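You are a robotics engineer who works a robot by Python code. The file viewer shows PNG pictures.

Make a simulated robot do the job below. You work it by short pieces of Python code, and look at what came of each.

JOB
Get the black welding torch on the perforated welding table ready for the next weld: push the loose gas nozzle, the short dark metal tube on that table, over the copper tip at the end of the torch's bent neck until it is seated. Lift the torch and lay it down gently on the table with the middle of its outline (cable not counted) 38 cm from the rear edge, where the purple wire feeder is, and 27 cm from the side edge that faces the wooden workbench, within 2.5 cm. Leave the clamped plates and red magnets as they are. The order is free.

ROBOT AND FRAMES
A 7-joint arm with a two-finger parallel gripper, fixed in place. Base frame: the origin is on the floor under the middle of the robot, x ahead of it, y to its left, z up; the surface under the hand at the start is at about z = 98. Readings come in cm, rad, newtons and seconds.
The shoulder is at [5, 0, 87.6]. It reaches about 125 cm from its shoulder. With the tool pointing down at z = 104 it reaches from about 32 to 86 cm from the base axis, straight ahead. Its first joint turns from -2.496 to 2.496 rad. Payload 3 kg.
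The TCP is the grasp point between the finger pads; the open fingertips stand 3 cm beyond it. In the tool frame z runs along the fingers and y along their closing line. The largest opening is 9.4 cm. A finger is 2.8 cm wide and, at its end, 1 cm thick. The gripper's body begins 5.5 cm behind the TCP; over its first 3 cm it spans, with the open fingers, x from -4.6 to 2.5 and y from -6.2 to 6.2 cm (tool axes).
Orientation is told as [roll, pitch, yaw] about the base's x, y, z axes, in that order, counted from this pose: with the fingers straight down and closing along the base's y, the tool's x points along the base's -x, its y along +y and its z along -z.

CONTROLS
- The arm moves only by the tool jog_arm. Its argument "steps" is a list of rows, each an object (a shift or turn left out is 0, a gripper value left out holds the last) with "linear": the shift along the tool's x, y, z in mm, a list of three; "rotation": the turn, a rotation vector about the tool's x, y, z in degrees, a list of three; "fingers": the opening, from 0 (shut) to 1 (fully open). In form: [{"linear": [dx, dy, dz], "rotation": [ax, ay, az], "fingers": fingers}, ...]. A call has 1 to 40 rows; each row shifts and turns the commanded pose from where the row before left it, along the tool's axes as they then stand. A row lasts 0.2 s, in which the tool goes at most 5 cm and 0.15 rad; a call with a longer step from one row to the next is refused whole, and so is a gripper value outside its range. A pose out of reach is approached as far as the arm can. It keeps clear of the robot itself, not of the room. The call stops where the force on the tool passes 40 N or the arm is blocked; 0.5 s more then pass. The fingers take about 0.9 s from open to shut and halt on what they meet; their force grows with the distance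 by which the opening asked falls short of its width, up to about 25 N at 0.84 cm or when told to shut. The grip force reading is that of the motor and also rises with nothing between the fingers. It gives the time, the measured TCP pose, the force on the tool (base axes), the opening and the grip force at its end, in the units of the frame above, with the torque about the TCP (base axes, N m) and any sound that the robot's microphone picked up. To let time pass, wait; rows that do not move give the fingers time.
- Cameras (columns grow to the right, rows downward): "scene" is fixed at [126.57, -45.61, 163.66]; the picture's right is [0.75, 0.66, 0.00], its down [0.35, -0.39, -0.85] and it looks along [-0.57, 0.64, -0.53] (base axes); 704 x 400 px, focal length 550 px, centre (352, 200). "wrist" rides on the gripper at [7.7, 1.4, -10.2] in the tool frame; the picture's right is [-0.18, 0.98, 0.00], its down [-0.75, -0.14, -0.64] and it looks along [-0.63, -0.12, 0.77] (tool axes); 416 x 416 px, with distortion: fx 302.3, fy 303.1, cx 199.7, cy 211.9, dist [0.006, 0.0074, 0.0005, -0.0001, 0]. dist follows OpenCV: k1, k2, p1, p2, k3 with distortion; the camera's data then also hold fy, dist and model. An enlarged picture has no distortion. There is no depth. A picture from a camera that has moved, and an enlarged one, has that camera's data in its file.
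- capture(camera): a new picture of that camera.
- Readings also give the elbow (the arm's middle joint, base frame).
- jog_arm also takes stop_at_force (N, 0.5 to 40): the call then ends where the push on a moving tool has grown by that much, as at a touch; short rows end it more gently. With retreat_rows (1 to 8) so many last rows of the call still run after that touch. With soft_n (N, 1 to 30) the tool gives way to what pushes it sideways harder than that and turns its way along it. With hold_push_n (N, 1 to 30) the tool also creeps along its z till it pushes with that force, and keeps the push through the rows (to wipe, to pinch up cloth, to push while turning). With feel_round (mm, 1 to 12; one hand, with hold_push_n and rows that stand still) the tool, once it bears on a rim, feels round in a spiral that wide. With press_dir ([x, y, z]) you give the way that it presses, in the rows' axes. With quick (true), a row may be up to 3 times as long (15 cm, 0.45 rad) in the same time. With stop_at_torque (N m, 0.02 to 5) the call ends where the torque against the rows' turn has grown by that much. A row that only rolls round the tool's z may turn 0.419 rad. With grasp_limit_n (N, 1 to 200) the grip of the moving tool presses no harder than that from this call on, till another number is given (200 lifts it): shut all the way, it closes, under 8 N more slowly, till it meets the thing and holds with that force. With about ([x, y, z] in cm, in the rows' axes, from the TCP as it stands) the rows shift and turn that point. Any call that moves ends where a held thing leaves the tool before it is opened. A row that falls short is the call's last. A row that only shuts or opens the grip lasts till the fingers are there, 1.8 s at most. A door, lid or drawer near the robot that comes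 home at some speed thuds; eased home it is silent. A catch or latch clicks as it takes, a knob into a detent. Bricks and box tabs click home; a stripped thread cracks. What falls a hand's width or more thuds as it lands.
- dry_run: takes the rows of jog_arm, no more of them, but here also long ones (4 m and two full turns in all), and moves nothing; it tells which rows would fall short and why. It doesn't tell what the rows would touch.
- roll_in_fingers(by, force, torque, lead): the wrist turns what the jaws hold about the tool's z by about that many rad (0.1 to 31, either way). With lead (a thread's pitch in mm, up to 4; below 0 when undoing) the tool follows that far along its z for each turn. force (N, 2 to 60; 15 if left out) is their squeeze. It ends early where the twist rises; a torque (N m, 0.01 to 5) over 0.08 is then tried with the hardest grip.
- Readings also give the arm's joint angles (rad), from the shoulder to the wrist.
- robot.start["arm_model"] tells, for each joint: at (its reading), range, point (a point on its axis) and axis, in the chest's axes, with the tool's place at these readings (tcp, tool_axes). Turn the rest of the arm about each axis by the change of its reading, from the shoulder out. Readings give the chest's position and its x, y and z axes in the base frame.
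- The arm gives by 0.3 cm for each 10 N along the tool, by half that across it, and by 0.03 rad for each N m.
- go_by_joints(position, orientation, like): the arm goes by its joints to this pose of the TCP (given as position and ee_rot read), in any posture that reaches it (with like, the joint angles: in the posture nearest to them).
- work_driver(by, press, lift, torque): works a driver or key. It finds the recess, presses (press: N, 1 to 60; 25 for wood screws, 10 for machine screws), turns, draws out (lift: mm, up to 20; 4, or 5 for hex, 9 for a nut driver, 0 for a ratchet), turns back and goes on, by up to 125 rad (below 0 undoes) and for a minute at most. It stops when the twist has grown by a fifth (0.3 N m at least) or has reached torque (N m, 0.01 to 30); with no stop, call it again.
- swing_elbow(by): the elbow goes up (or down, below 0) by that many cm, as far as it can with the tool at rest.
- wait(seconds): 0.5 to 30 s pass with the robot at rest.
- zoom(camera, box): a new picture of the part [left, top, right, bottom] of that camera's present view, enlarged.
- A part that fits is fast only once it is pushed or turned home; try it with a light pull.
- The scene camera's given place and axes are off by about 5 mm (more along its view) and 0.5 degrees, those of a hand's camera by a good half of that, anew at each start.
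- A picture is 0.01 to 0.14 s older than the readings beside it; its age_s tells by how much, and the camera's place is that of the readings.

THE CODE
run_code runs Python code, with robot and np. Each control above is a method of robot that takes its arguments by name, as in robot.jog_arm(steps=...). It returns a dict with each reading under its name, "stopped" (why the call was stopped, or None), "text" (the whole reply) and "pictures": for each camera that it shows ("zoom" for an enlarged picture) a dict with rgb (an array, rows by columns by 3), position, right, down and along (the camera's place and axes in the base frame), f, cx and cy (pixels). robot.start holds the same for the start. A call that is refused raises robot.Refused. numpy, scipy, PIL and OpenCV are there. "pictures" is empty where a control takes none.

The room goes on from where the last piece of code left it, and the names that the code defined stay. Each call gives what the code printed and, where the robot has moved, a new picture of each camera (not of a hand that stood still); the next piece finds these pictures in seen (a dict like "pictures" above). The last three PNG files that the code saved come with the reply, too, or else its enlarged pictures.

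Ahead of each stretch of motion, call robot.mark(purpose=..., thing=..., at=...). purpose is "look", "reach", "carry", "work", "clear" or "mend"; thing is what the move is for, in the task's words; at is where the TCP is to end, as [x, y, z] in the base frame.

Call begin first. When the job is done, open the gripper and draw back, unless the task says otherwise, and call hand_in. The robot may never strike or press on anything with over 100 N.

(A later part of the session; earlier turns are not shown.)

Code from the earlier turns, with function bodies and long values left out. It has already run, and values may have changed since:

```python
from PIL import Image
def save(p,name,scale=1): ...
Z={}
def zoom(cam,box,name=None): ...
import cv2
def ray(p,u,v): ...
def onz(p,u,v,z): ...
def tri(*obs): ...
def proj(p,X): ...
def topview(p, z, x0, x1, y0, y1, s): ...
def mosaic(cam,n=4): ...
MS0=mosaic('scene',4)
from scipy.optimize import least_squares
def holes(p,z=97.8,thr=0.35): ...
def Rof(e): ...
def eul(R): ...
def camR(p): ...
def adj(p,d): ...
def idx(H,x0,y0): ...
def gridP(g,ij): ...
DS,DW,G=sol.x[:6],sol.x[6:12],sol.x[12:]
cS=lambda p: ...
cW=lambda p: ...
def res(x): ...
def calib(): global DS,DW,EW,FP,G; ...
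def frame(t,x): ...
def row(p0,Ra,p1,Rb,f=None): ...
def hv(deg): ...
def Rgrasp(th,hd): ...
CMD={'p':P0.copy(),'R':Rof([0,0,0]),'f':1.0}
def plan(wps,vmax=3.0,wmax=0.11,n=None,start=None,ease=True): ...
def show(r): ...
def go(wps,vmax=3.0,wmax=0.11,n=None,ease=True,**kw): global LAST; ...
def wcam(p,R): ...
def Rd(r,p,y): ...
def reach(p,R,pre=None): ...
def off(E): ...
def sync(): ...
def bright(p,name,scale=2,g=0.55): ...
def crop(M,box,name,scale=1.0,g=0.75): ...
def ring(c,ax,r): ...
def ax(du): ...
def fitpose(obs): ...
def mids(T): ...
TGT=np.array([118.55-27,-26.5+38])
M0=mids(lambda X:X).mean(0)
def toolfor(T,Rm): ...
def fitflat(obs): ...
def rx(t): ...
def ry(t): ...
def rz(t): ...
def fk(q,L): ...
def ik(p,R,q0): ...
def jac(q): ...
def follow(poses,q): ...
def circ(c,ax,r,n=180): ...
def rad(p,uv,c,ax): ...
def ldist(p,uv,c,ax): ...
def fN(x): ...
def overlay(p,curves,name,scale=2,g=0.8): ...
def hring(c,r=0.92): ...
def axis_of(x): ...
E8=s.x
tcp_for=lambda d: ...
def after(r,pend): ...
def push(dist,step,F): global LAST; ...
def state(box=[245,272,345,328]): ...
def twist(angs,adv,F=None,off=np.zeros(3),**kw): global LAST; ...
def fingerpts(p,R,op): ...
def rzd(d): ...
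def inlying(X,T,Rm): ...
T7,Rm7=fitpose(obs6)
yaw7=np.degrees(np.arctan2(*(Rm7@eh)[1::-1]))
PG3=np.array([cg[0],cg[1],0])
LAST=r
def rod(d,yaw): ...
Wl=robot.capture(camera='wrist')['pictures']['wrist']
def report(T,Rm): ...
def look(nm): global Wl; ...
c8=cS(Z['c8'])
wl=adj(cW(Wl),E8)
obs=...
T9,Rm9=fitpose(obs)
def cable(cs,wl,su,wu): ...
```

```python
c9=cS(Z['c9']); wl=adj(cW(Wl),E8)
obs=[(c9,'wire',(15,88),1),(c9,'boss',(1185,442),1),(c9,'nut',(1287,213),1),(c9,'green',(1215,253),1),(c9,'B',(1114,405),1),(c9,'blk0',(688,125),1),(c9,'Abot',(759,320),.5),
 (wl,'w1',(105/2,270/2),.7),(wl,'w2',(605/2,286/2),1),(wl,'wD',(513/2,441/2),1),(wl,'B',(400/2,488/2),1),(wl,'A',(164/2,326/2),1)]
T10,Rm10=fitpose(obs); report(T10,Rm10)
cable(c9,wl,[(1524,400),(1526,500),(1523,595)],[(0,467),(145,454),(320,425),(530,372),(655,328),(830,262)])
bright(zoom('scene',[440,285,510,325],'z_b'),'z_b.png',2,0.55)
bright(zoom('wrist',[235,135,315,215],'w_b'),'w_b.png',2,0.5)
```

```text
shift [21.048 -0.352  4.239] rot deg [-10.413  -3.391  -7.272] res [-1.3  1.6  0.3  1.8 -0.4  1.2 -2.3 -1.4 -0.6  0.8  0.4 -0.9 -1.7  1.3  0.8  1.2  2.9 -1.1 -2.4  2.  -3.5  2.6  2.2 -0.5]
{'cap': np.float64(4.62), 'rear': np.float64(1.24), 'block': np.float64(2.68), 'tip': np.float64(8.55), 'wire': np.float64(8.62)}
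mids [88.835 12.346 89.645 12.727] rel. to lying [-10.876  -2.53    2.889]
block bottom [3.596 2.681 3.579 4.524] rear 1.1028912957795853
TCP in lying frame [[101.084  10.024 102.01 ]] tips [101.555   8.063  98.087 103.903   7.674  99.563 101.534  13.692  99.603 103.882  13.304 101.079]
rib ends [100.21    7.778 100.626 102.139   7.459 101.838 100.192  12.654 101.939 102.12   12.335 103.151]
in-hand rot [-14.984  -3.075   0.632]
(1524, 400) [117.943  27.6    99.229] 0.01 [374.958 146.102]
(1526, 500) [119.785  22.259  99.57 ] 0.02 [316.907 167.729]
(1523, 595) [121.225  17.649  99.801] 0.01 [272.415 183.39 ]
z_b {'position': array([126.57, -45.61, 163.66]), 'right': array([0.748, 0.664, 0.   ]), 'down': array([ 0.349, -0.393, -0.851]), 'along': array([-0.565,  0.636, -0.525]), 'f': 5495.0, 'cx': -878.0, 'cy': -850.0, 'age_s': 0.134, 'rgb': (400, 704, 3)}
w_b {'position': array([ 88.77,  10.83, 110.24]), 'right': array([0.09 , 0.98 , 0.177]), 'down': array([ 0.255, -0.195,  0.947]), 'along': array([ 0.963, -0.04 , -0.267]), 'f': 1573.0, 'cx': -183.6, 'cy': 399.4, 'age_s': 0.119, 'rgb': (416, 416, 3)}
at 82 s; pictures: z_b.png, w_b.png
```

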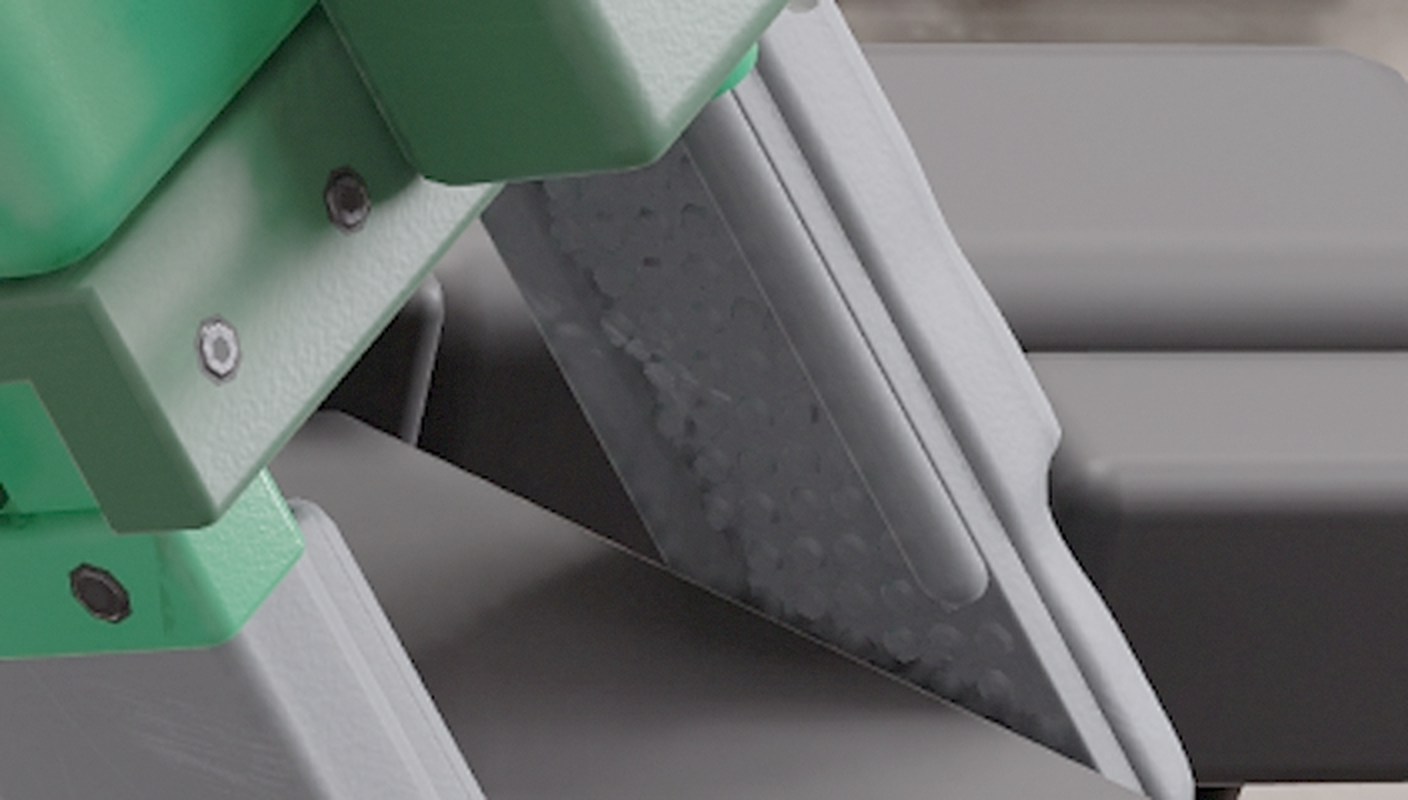

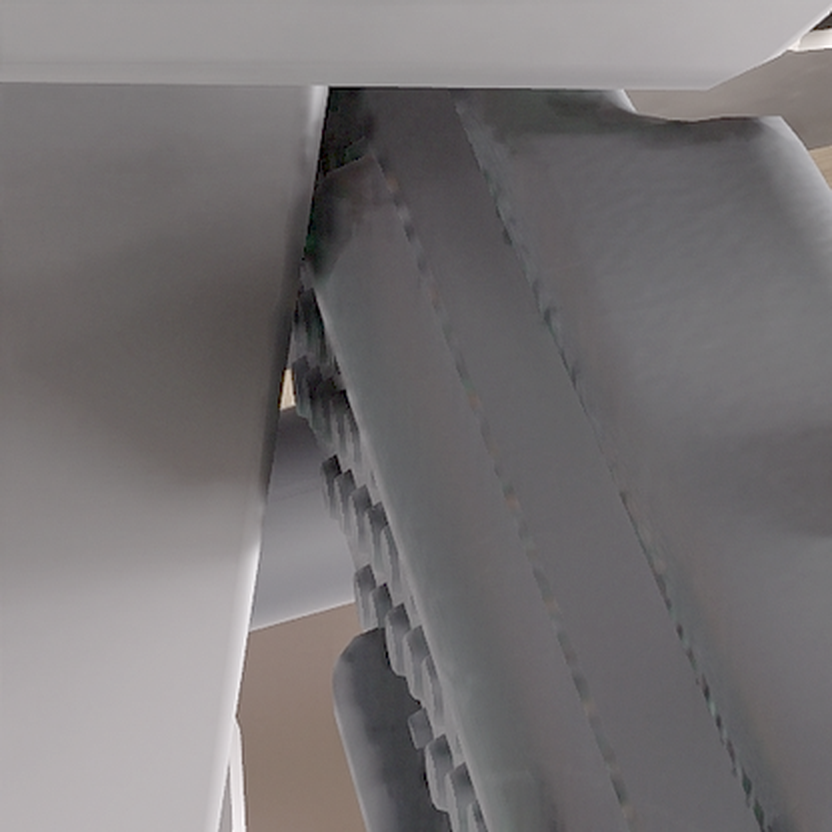

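```python
TCPl=np.array([101.08,10.08,102.0])
def final_tcp(dyaw):
    Tf=lambda X:(T7(X)-TCPl)@rzd(dyaw).T
    A=mids(Tf).mean(0); C=Tf(np.r_[M0,100.5])[0,:2]
    return TGT-(0.72*A+0.28*C),A-C
for dy in (3,4,5,6): print(dy,final_tcp(dy))
xy=final_tcp(4)[0]
RL1=rod(5.5,yaw7+4)@rzd(4)@Rd(0,-36,yaw7); RL2=rod(5,yaw7+4.3)@rzd(4.3)@Rd(0,-35,yaw7)
wpL=[(np.r_[xy,105.3],RL1,0),(np.r_[xy,101.9],RL2,0)]
rows,poses=plan(wpL,vmax=0.3,wmax=0.014)
print(len(rows),robot.dry_run(steps=rows)['text'])
print(follow(poses,LAST['joint angles'])[::2])
```

```text
3 (array([102.914,   9.064]), array([-1.238,  0.52 ]))
4 (array([102.835,   9.299]), array([-1.081,  0.448]))
5 (array([102.753,   9.535]), array([-0.923,  0.376]))
6 (array([102.661,   9.771]), array([-0.757,  0.304]))
22 every row is in reach
[[-0.358  0.426  0.177 -0.005  0.029  0.419 -0.055]
 [-0.351  0.431  0.174 -0.012  0.038  0.423 -0.058]
 [-0.327  0.447  0.163 -0.034  0.062  0.437 -0.06 ]
 [-0.291  0.463  0.145 -0.056  0.084  0.451 -0.056]
 [-0.265  0.47   0.13  -0.065  0.094  0.456 -0.052]
 [-0.274  0.469  0.137 -0.062  0.095  0.452 -0.06 ]
 [-0.286  0.468  0.145 -0.056  0.094  0.447 -0.069]
 [-0.295  0.466  0.151 -0.051  0.093  0.441 -0.076]
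 [-0.303  0.465  0.155 -0.045  0.092  0.436 -0.082]
 [-0.307  0.465  0.159 -0.041  0.09   0.432 -0.086]
 [-0.31   0.466  0.16  -0.038  0.089  0.429 -0.088]
 [-0.311  0.467  0.16  -0.038  0.088  0.428 -0.088]]
at 82 s; pictures: scene, wrist
```

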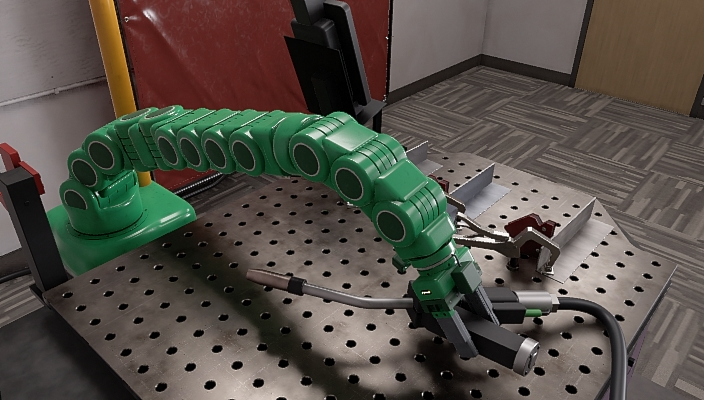

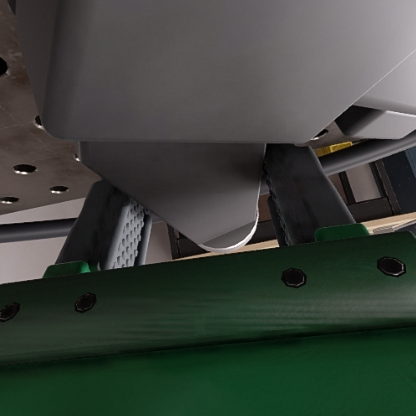

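```python
robot.mark(purpose='carry',thing='welding torch',at=[102.8,9.3,101.8])
p0=CMD['p'].copy()
wpL=[(p0+[0.35,-0.2,-0.45],rod(5.5,yaw7+3.2)@rzd(3.2)@Rd(0,-35.4,yaw7),0),(np.array([102.5,9.45,105.0]),RL1,0),(np.array([102.85,9.3,103.8]),RL1,0),(np.array([102.9,9.3,101.8]),RL2,0)]
r=go(wpL,vmax=0.3,wmax=0.014)
look('c10')
```

```text
21 rows; aim [102.9   9.3 101.8] [ 0.106 -0.608  0.033]
time: 86.7
position: [102.59, 9.18, 102.55]
ee_rot: [0.111, -0.606, 0.022]
contact_force: [-7.4, -1.7, 4.8]
wrist_torque: [-0.01, 0.26, -0.47]
opening: 5.25
gripper_force: 24.1
joint angles: [-0.316, 0.463, 0.164, -0.035, 0.08, 0.428, -0.079]
elbow: [62.07, 6.16, 118.23]
joints allow a turn about the tool's z of: [2.967, -2.967]
chest position: [0.05, -0.07, 96.37]
chest axes: [[1.0, -0.0002, 0.0], [0.0002, 1.0, 0.0], [0.0, 0.0, 1.0]]
at 87 s; pictures: scene, wrist, c10.png, ww.png
```

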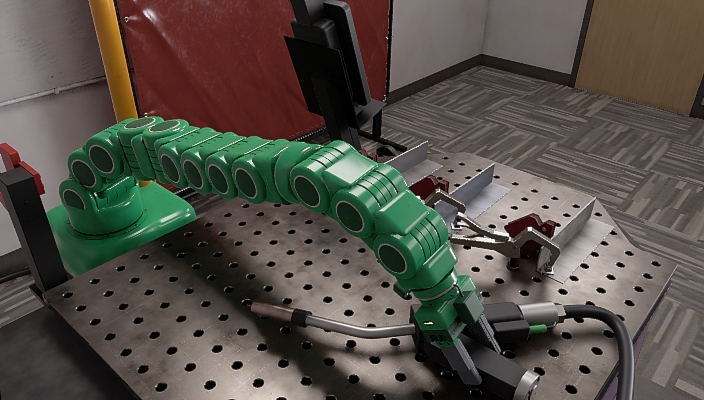

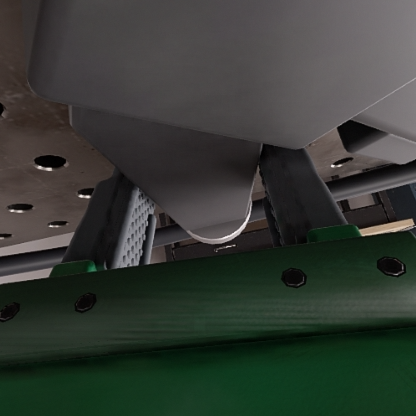

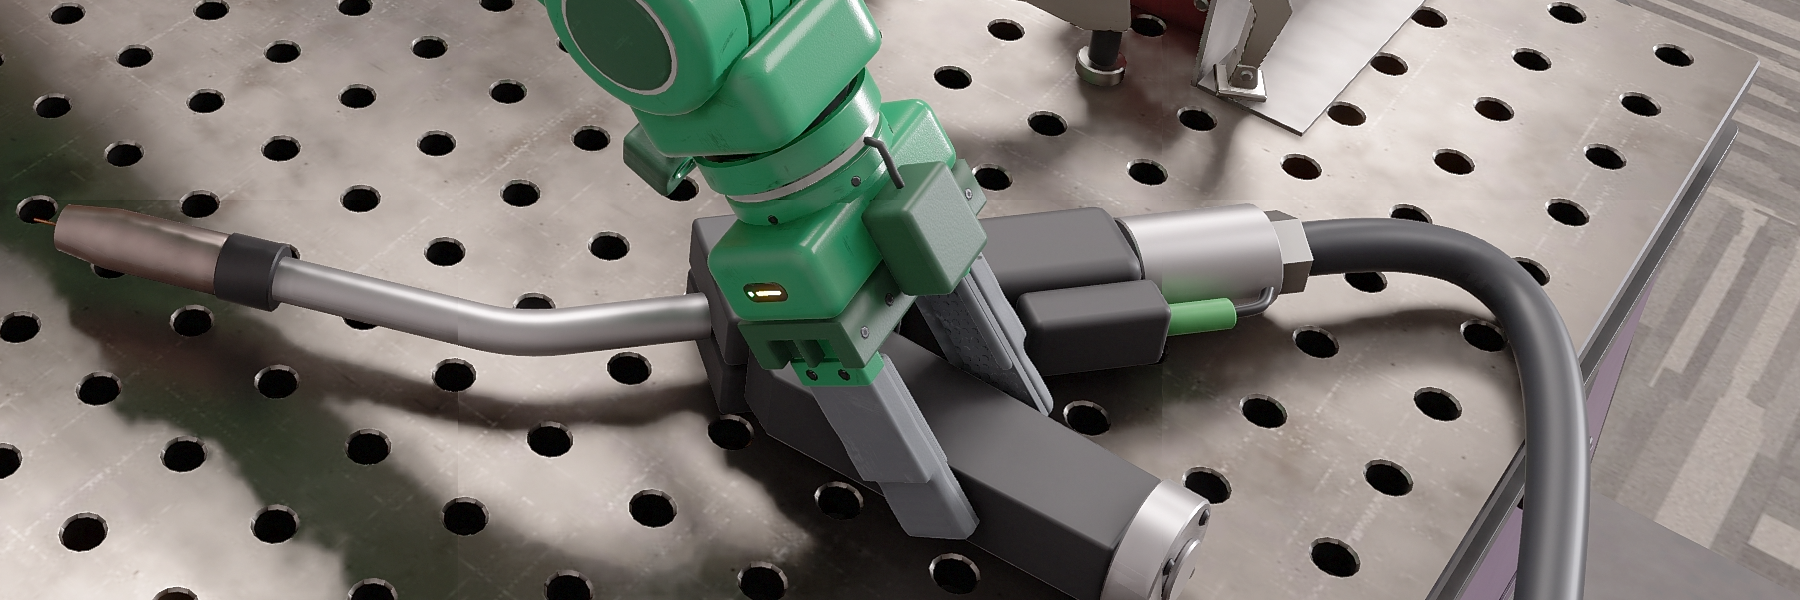

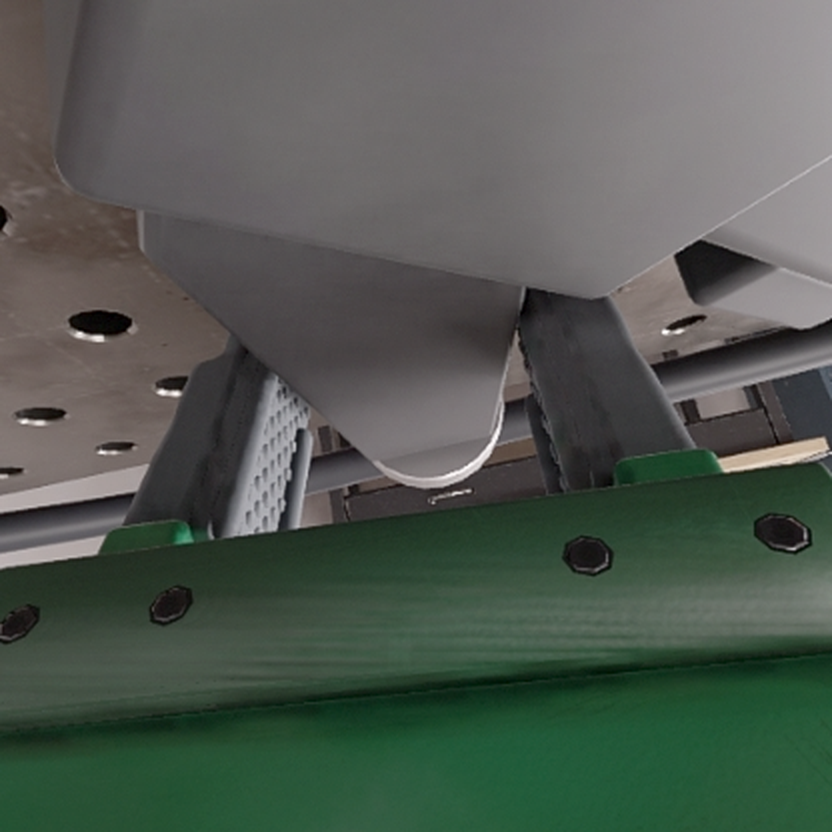

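```python
c10=cS(Z['c10']); wl=adj(cW(Wl),E8)
obs=[(c10,'wire',(34,219),1),(c10,'boss',(1185,574),.6),(c10,'nut',(1312,259),1),(c10,'green',(1235,314),1),(c10,'B',(1107,549),1),(c10,'blk0',(696,222),1),(c10,'Abot',(766,433),.5),
 (wl,'w1',(76/2,186/2),.7),(wl,'w2',(600/2,297/2),1),(wl,'wD',(491/2,440/2),1),(wl,'B',(377/2,461/2),1),(wl,'A',(145/2,250/2),1)]
T11,Rm11=fitpose(obs); report(T11,Rm11)
m=mids(T11); print('from rear',m[:,1]+26.5,'from side',118.55-m[:,0],'carried',T11(np.r_[M0,100.5]))
```

```text
shift [22.457 -1.219 -0.044] rot deg [ 0.95  -0.1   -8.174] res [ 1.2 -0.2  0.7 -0.6 -0.1  1.8 -1.7 -2.6  3.   2.1  0.5 -0.6  0.3  0.3 -2.5 -0.8  2.1 -1.   0.1 -0.4 -3.8  2.   1.   0.9]
{'cap': np.float64(0.02), 'rear': np.float64(0.29), 'block': np.float64(-0.01), 'tip': np.float64(2.76), 'wire': np.float64(2.74)}
mids [90.164 11.767 90.98  12.139] rel. to lying [ 0.727 -0.261  2.014]
block bottom [ 0.035 -0.015 -0.009  0.063] rear 0.15098516013038932
TCP in lying frame [[101.28   10.158 102.649]] tips [101.951   7.739  99.181 104.26    7.729 100.765 101.682  13.145  99.608 103.991  13.135 101.192]
rib ends [100.532   7.861 101.692 102.428   7.853 102.993 100.301  12.491 102.058 102.198  12.483 103.36 ]
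in-hand rot [-4.417 -1.563 -1.671]
from rear [38.267 38.639] from side [28.386 27.57 ] carried [[ 91.966  11.363 100.462]]
at 87 s; pictures: none, as the robot has not moved
```

```python
robot.mark(purpose='clear',thing='welding torch',at=[72,9,124])
p0=CMD['p'].copy(); R_=CMD['R']
wpC=[(p0+[-3.0,-0.4,4.8],R_,0.7),((90,9,114),Rd(2,-31,3),1.0),((72,9,124),Rd(0,-20,3),1.0)]
CMD['f']=0.7
rows,poses=plan(wpC,vmax=3.0)
d=robot.dry_run(steps=[{'fingers':0.7}]+rows); print(d['text'])
if 'every row' in d['text']:
    r=robot.jog_arm(steps=[{'fingers':0.7}]+rows); LAST=r; show(r); CMD.update(p=poses[-1][0],R=poses[-1][1],f=1.0)
    MSF=mosaic('scene',4); crop(MSF,(950,1000,2750,1600),'cF')
    MWF=mosaic('wrist',3); save(MWF,'MWF.png')
```

```text
every row is in reach
time: 92.2
position: [71.97, 8.93, 124.26]
ee_rot: [-0.002, -0.349, 0.06]
contact_force: [-0.6, 0.0, -0.3]
wrist_torque: [-0.01, -0.03, 0.02]
opening: 9.22
gripper_force: 0.0
joint angles: [-0.295, 0.134, 0.094, 0.26, -0.223, 0.449, 0.143]
elbow: [37.33, 3.45, 148.6]
joints allow a turn about the tool's z of: [2.967, -3.142]
chest position: [0.06, -0.07, 96.37]
chest axes: [[1.0, -0.0002, -0.0001], [0.0002, 1.0, 0.0], [0.0001, 0.0, 1.0]]
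at 92 s; pictures: scene, wrist, cF.png, MWF.png
```

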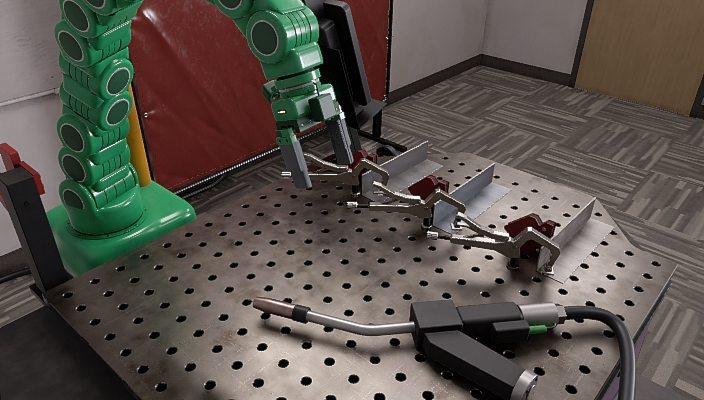

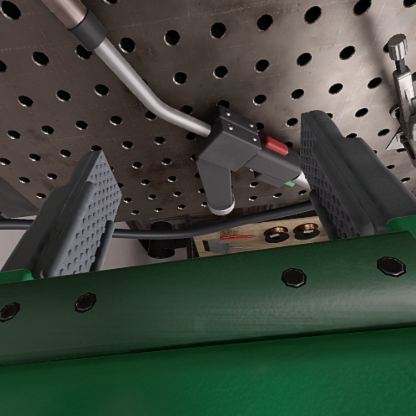

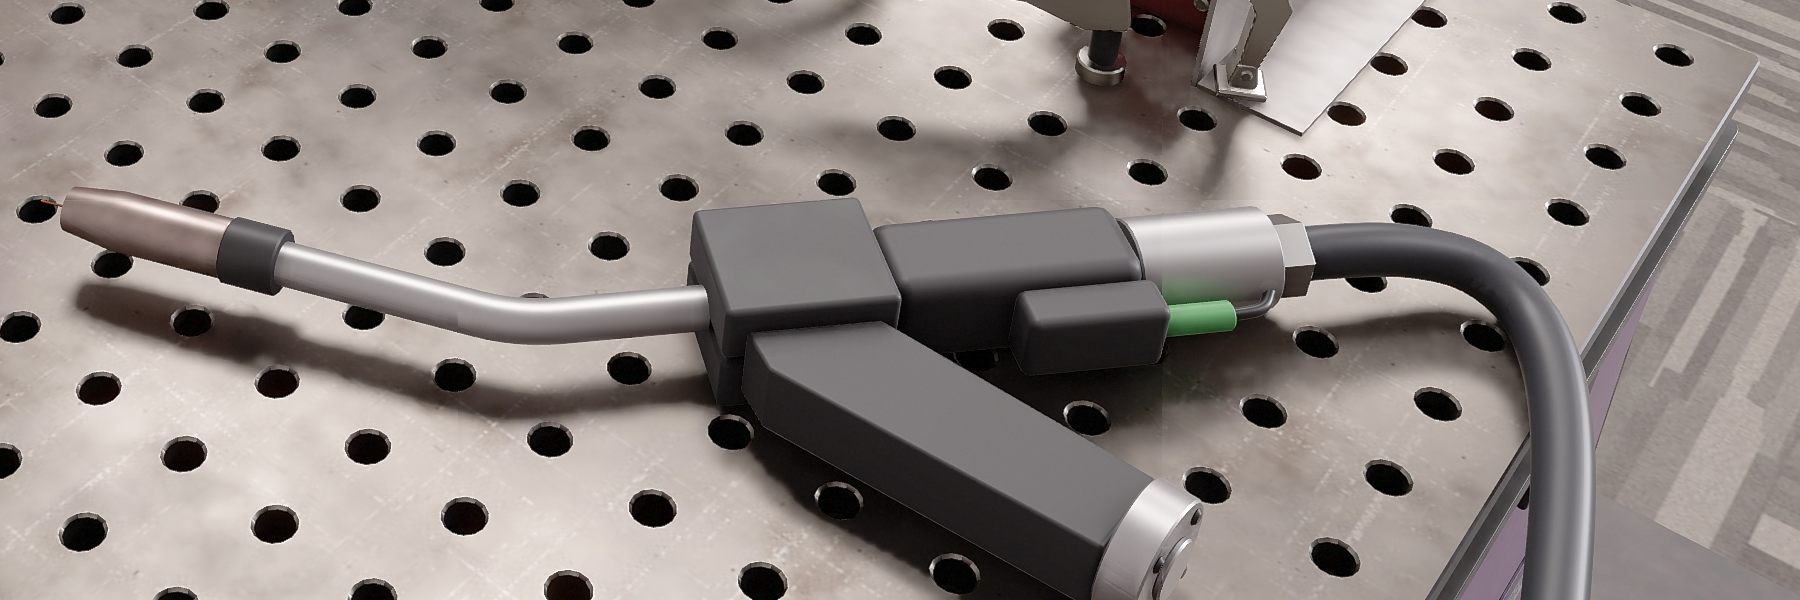

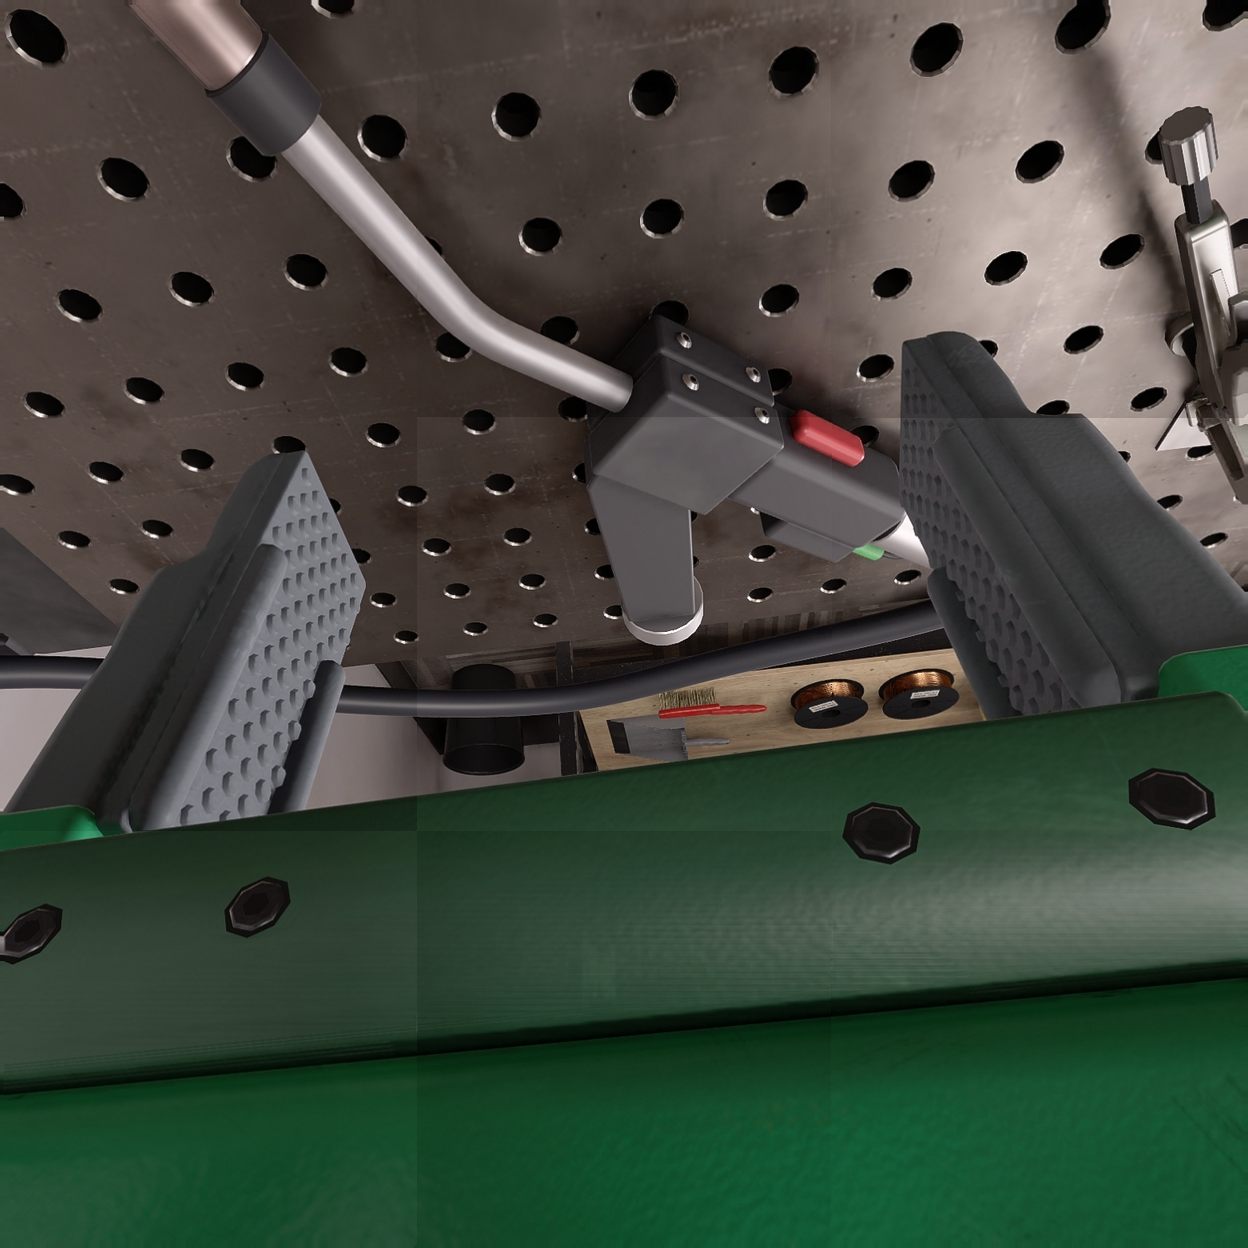

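```python
cF=cS(Z['cF']); H=holes(cW(MWF),G[2]); uv,ij=idx(H,G[0],G[1])
s=least_squares(lambda e:np.r_[(proj(adj(cW(MWF),e),gridP(G,ij))-uv).ravel(),e/[.2,.2,.2,.004,.004,.004]],np.zeros(6)); wF=adj(cW(MWF),s.x); print(len(uv),s.x)
obs=[(cF,'wire',(41,200),1),(cF,'boss',(1180,571),.6),(cF,'nut',(1314,263),1),(cF,'green',(1235,315),1),(cF,'B',(1102,546),1),(cF,'blk0',(697,215),1),(cF,'b1',(858,200),1),(cF,'b2',(898,294),1),(cF,'b3',(726,313),1),(cF,'A',(768,371),1),
 (wF,'blk0',(668,392),1),(wF,'b1',(781,449),1),(wF,'b2',(708,512),1),(wF,'b3',(594,472),1),(wF,'B',(628,620),1)]
TF,RmF=fitpose(obs)
m=mids(TF); print('from rear',m[:,1]+26.5,'from side',118.55-m[:,0],'err',np.linalg.norm(m-TGT,axis=1),'carried',TF(np.r_[M0,100.5]))
b=[240,280,400,370]
i0=robot.zoom(camera='scene',box=b)['pictures']['zoom']['rgb']
r=robot.wait(seconds=3); print(r['opening'])
i1=robot.zoom(camera='scene',box=b)['pictures']['zoom']['rgb']
save({'rgb':np.vstack([i1,np.clip(4*np.abs(i1.astype(int)-i0),0,255)])},'creep.png',1.3)
save({'rgb':np.vstack([MS0['rgb'][520:1180,1080:2520],MSF['rgb'][520:1180,1080:2520]])},'cmp.png')
im=topview(cS(MSF),100.6,60,125,-30,45,13)
for X,col in [(TGT,(0,255,0)),(m[0],(255,0,0)),(m[1],(255,128,0))]: cv2.circle(im,(int((45-X[1])*13),int((125-X[0])*13)),4,col,-1)
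cv2.circle(im,(int((45-TGT[1])*13),int((125-TGT[0])*13)),int(2.5*13),(0,255,0),1)
Image.fromarray(im).save('topF.png')
```

```text
25 [ 0.101 -0.094  0.078  0.    -0.002  0.   ]
shift [22.202 -1.184 -0.006] rot deg [ 0.897 -0.153 -9.531] res [ 0.7  1.6 -1.6  0.6  0.5  1.1 -1.  -1.8 -1.8  2.3 -0.3 -0.6 -2.3 -1.2  0.9  3.   3.3 -0.7  1.  -3.9 -1.2  3.   2.2 -3.7 -2.   0.7  0.7 -0.9  0.2
  2.2]
{'cap': np.float64(0.06), 'rear': np.float64(0.31), 'block': np.float64(0.01), 'tip': np.float64(2.79), 'wire': np.float64(2.77)}
from rear [38.643 38.995] from side [28.805 27.981] err [1.916 1.398] carried [[ 91.764  11.631 100.491]]
9.22
at 95 s; pictures: scene, wrist, creep.png, cmp.png, topF.png
```

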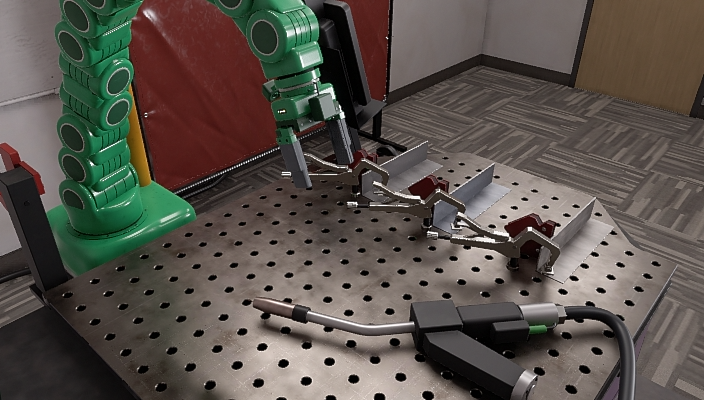

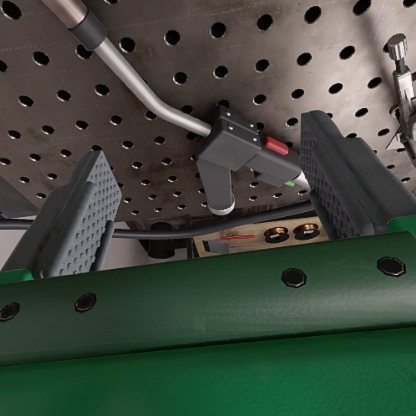

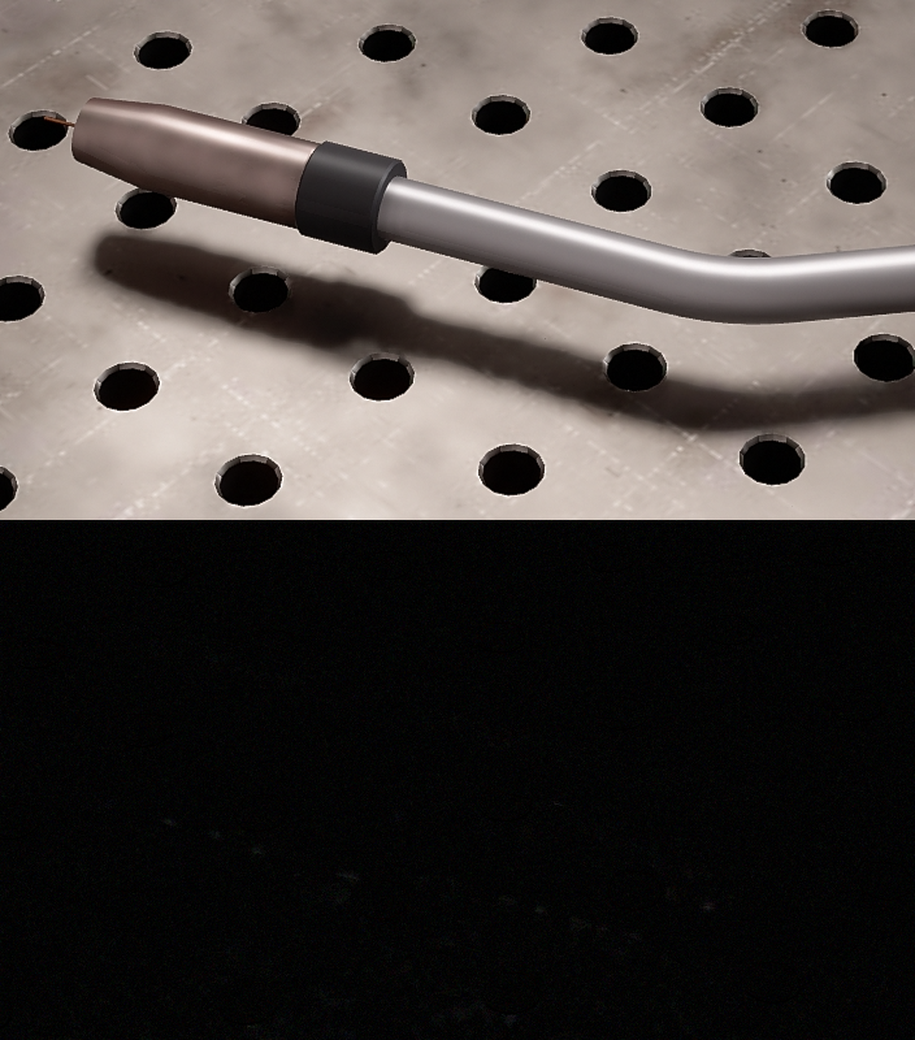

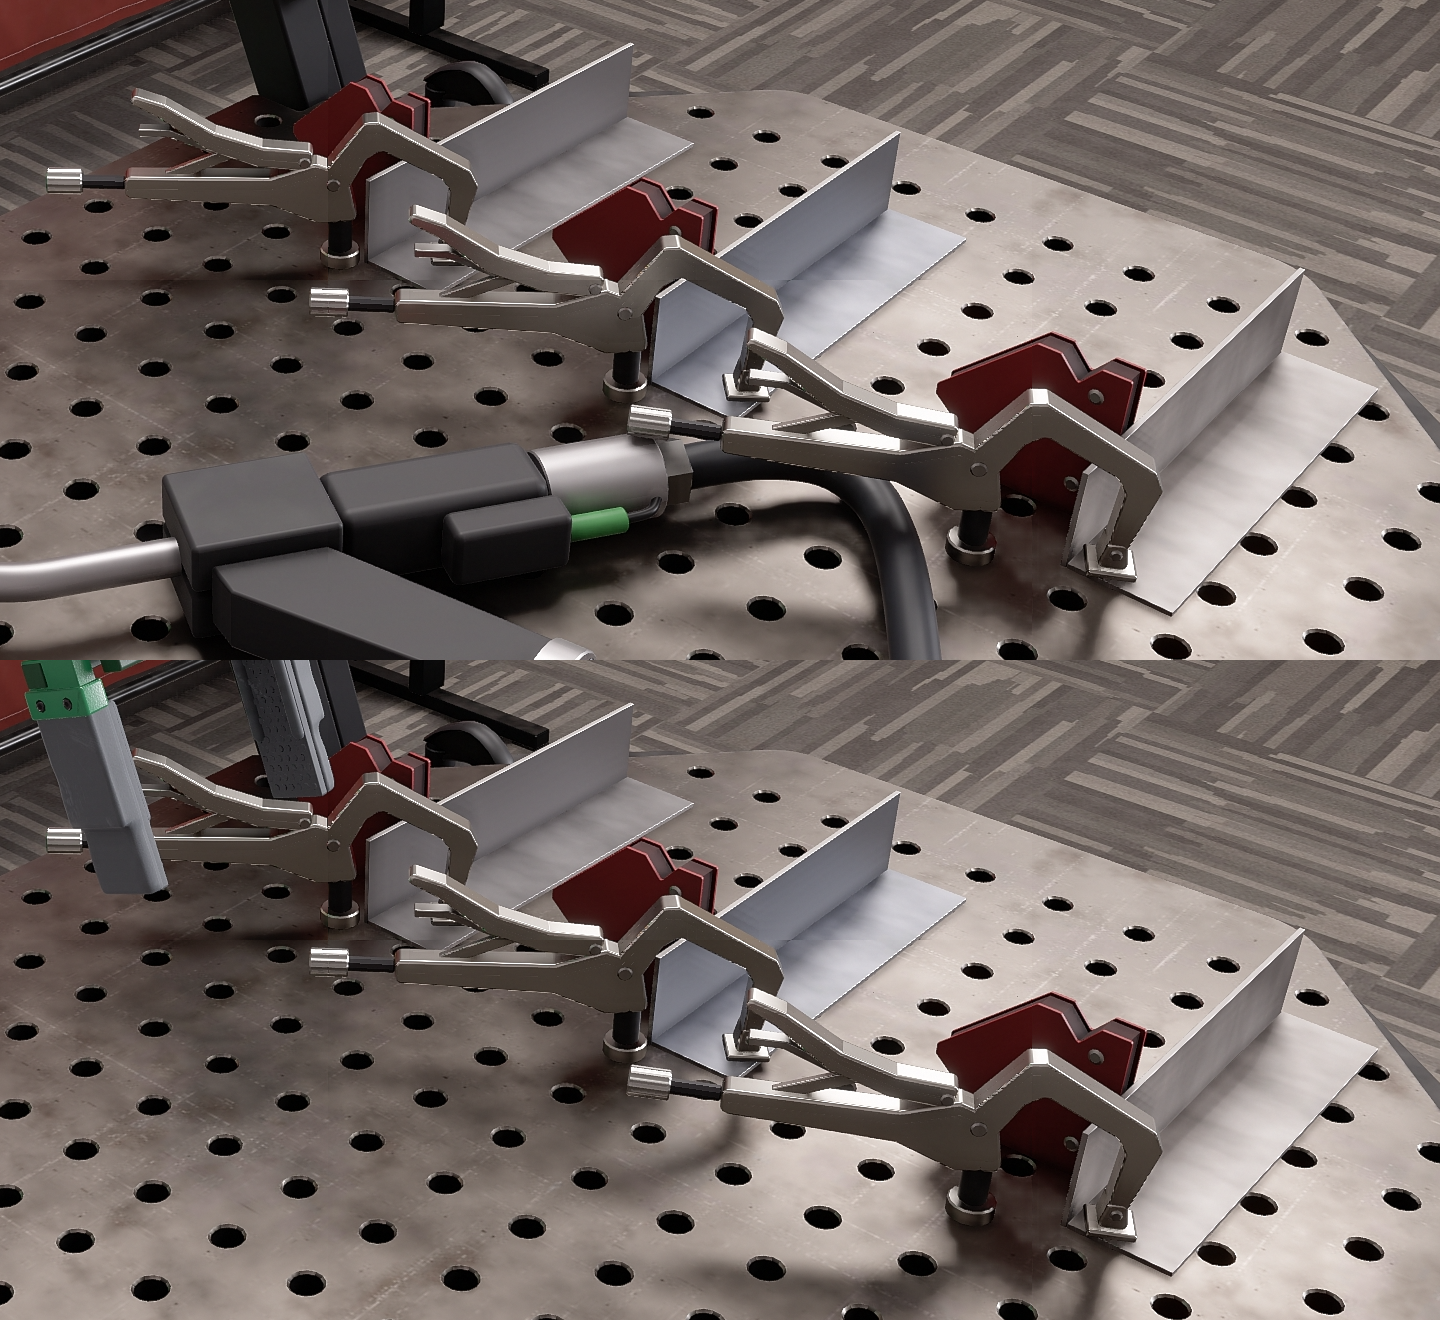

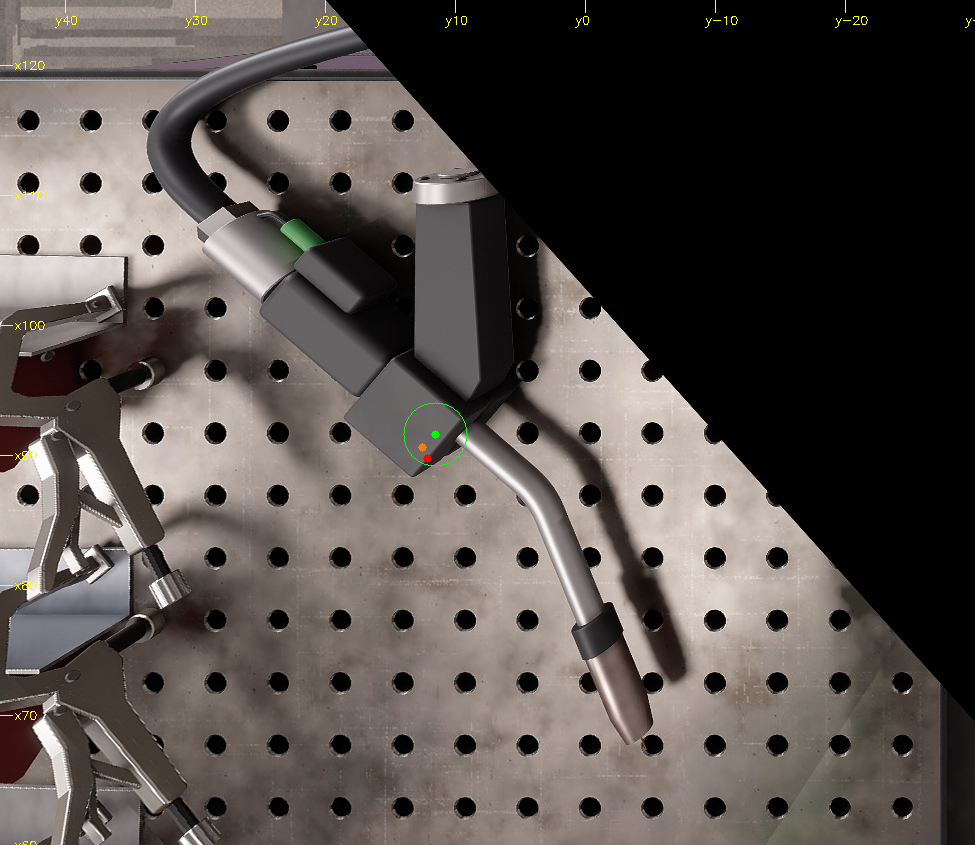

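Request:
hand_in()

```text
Handed in.
```

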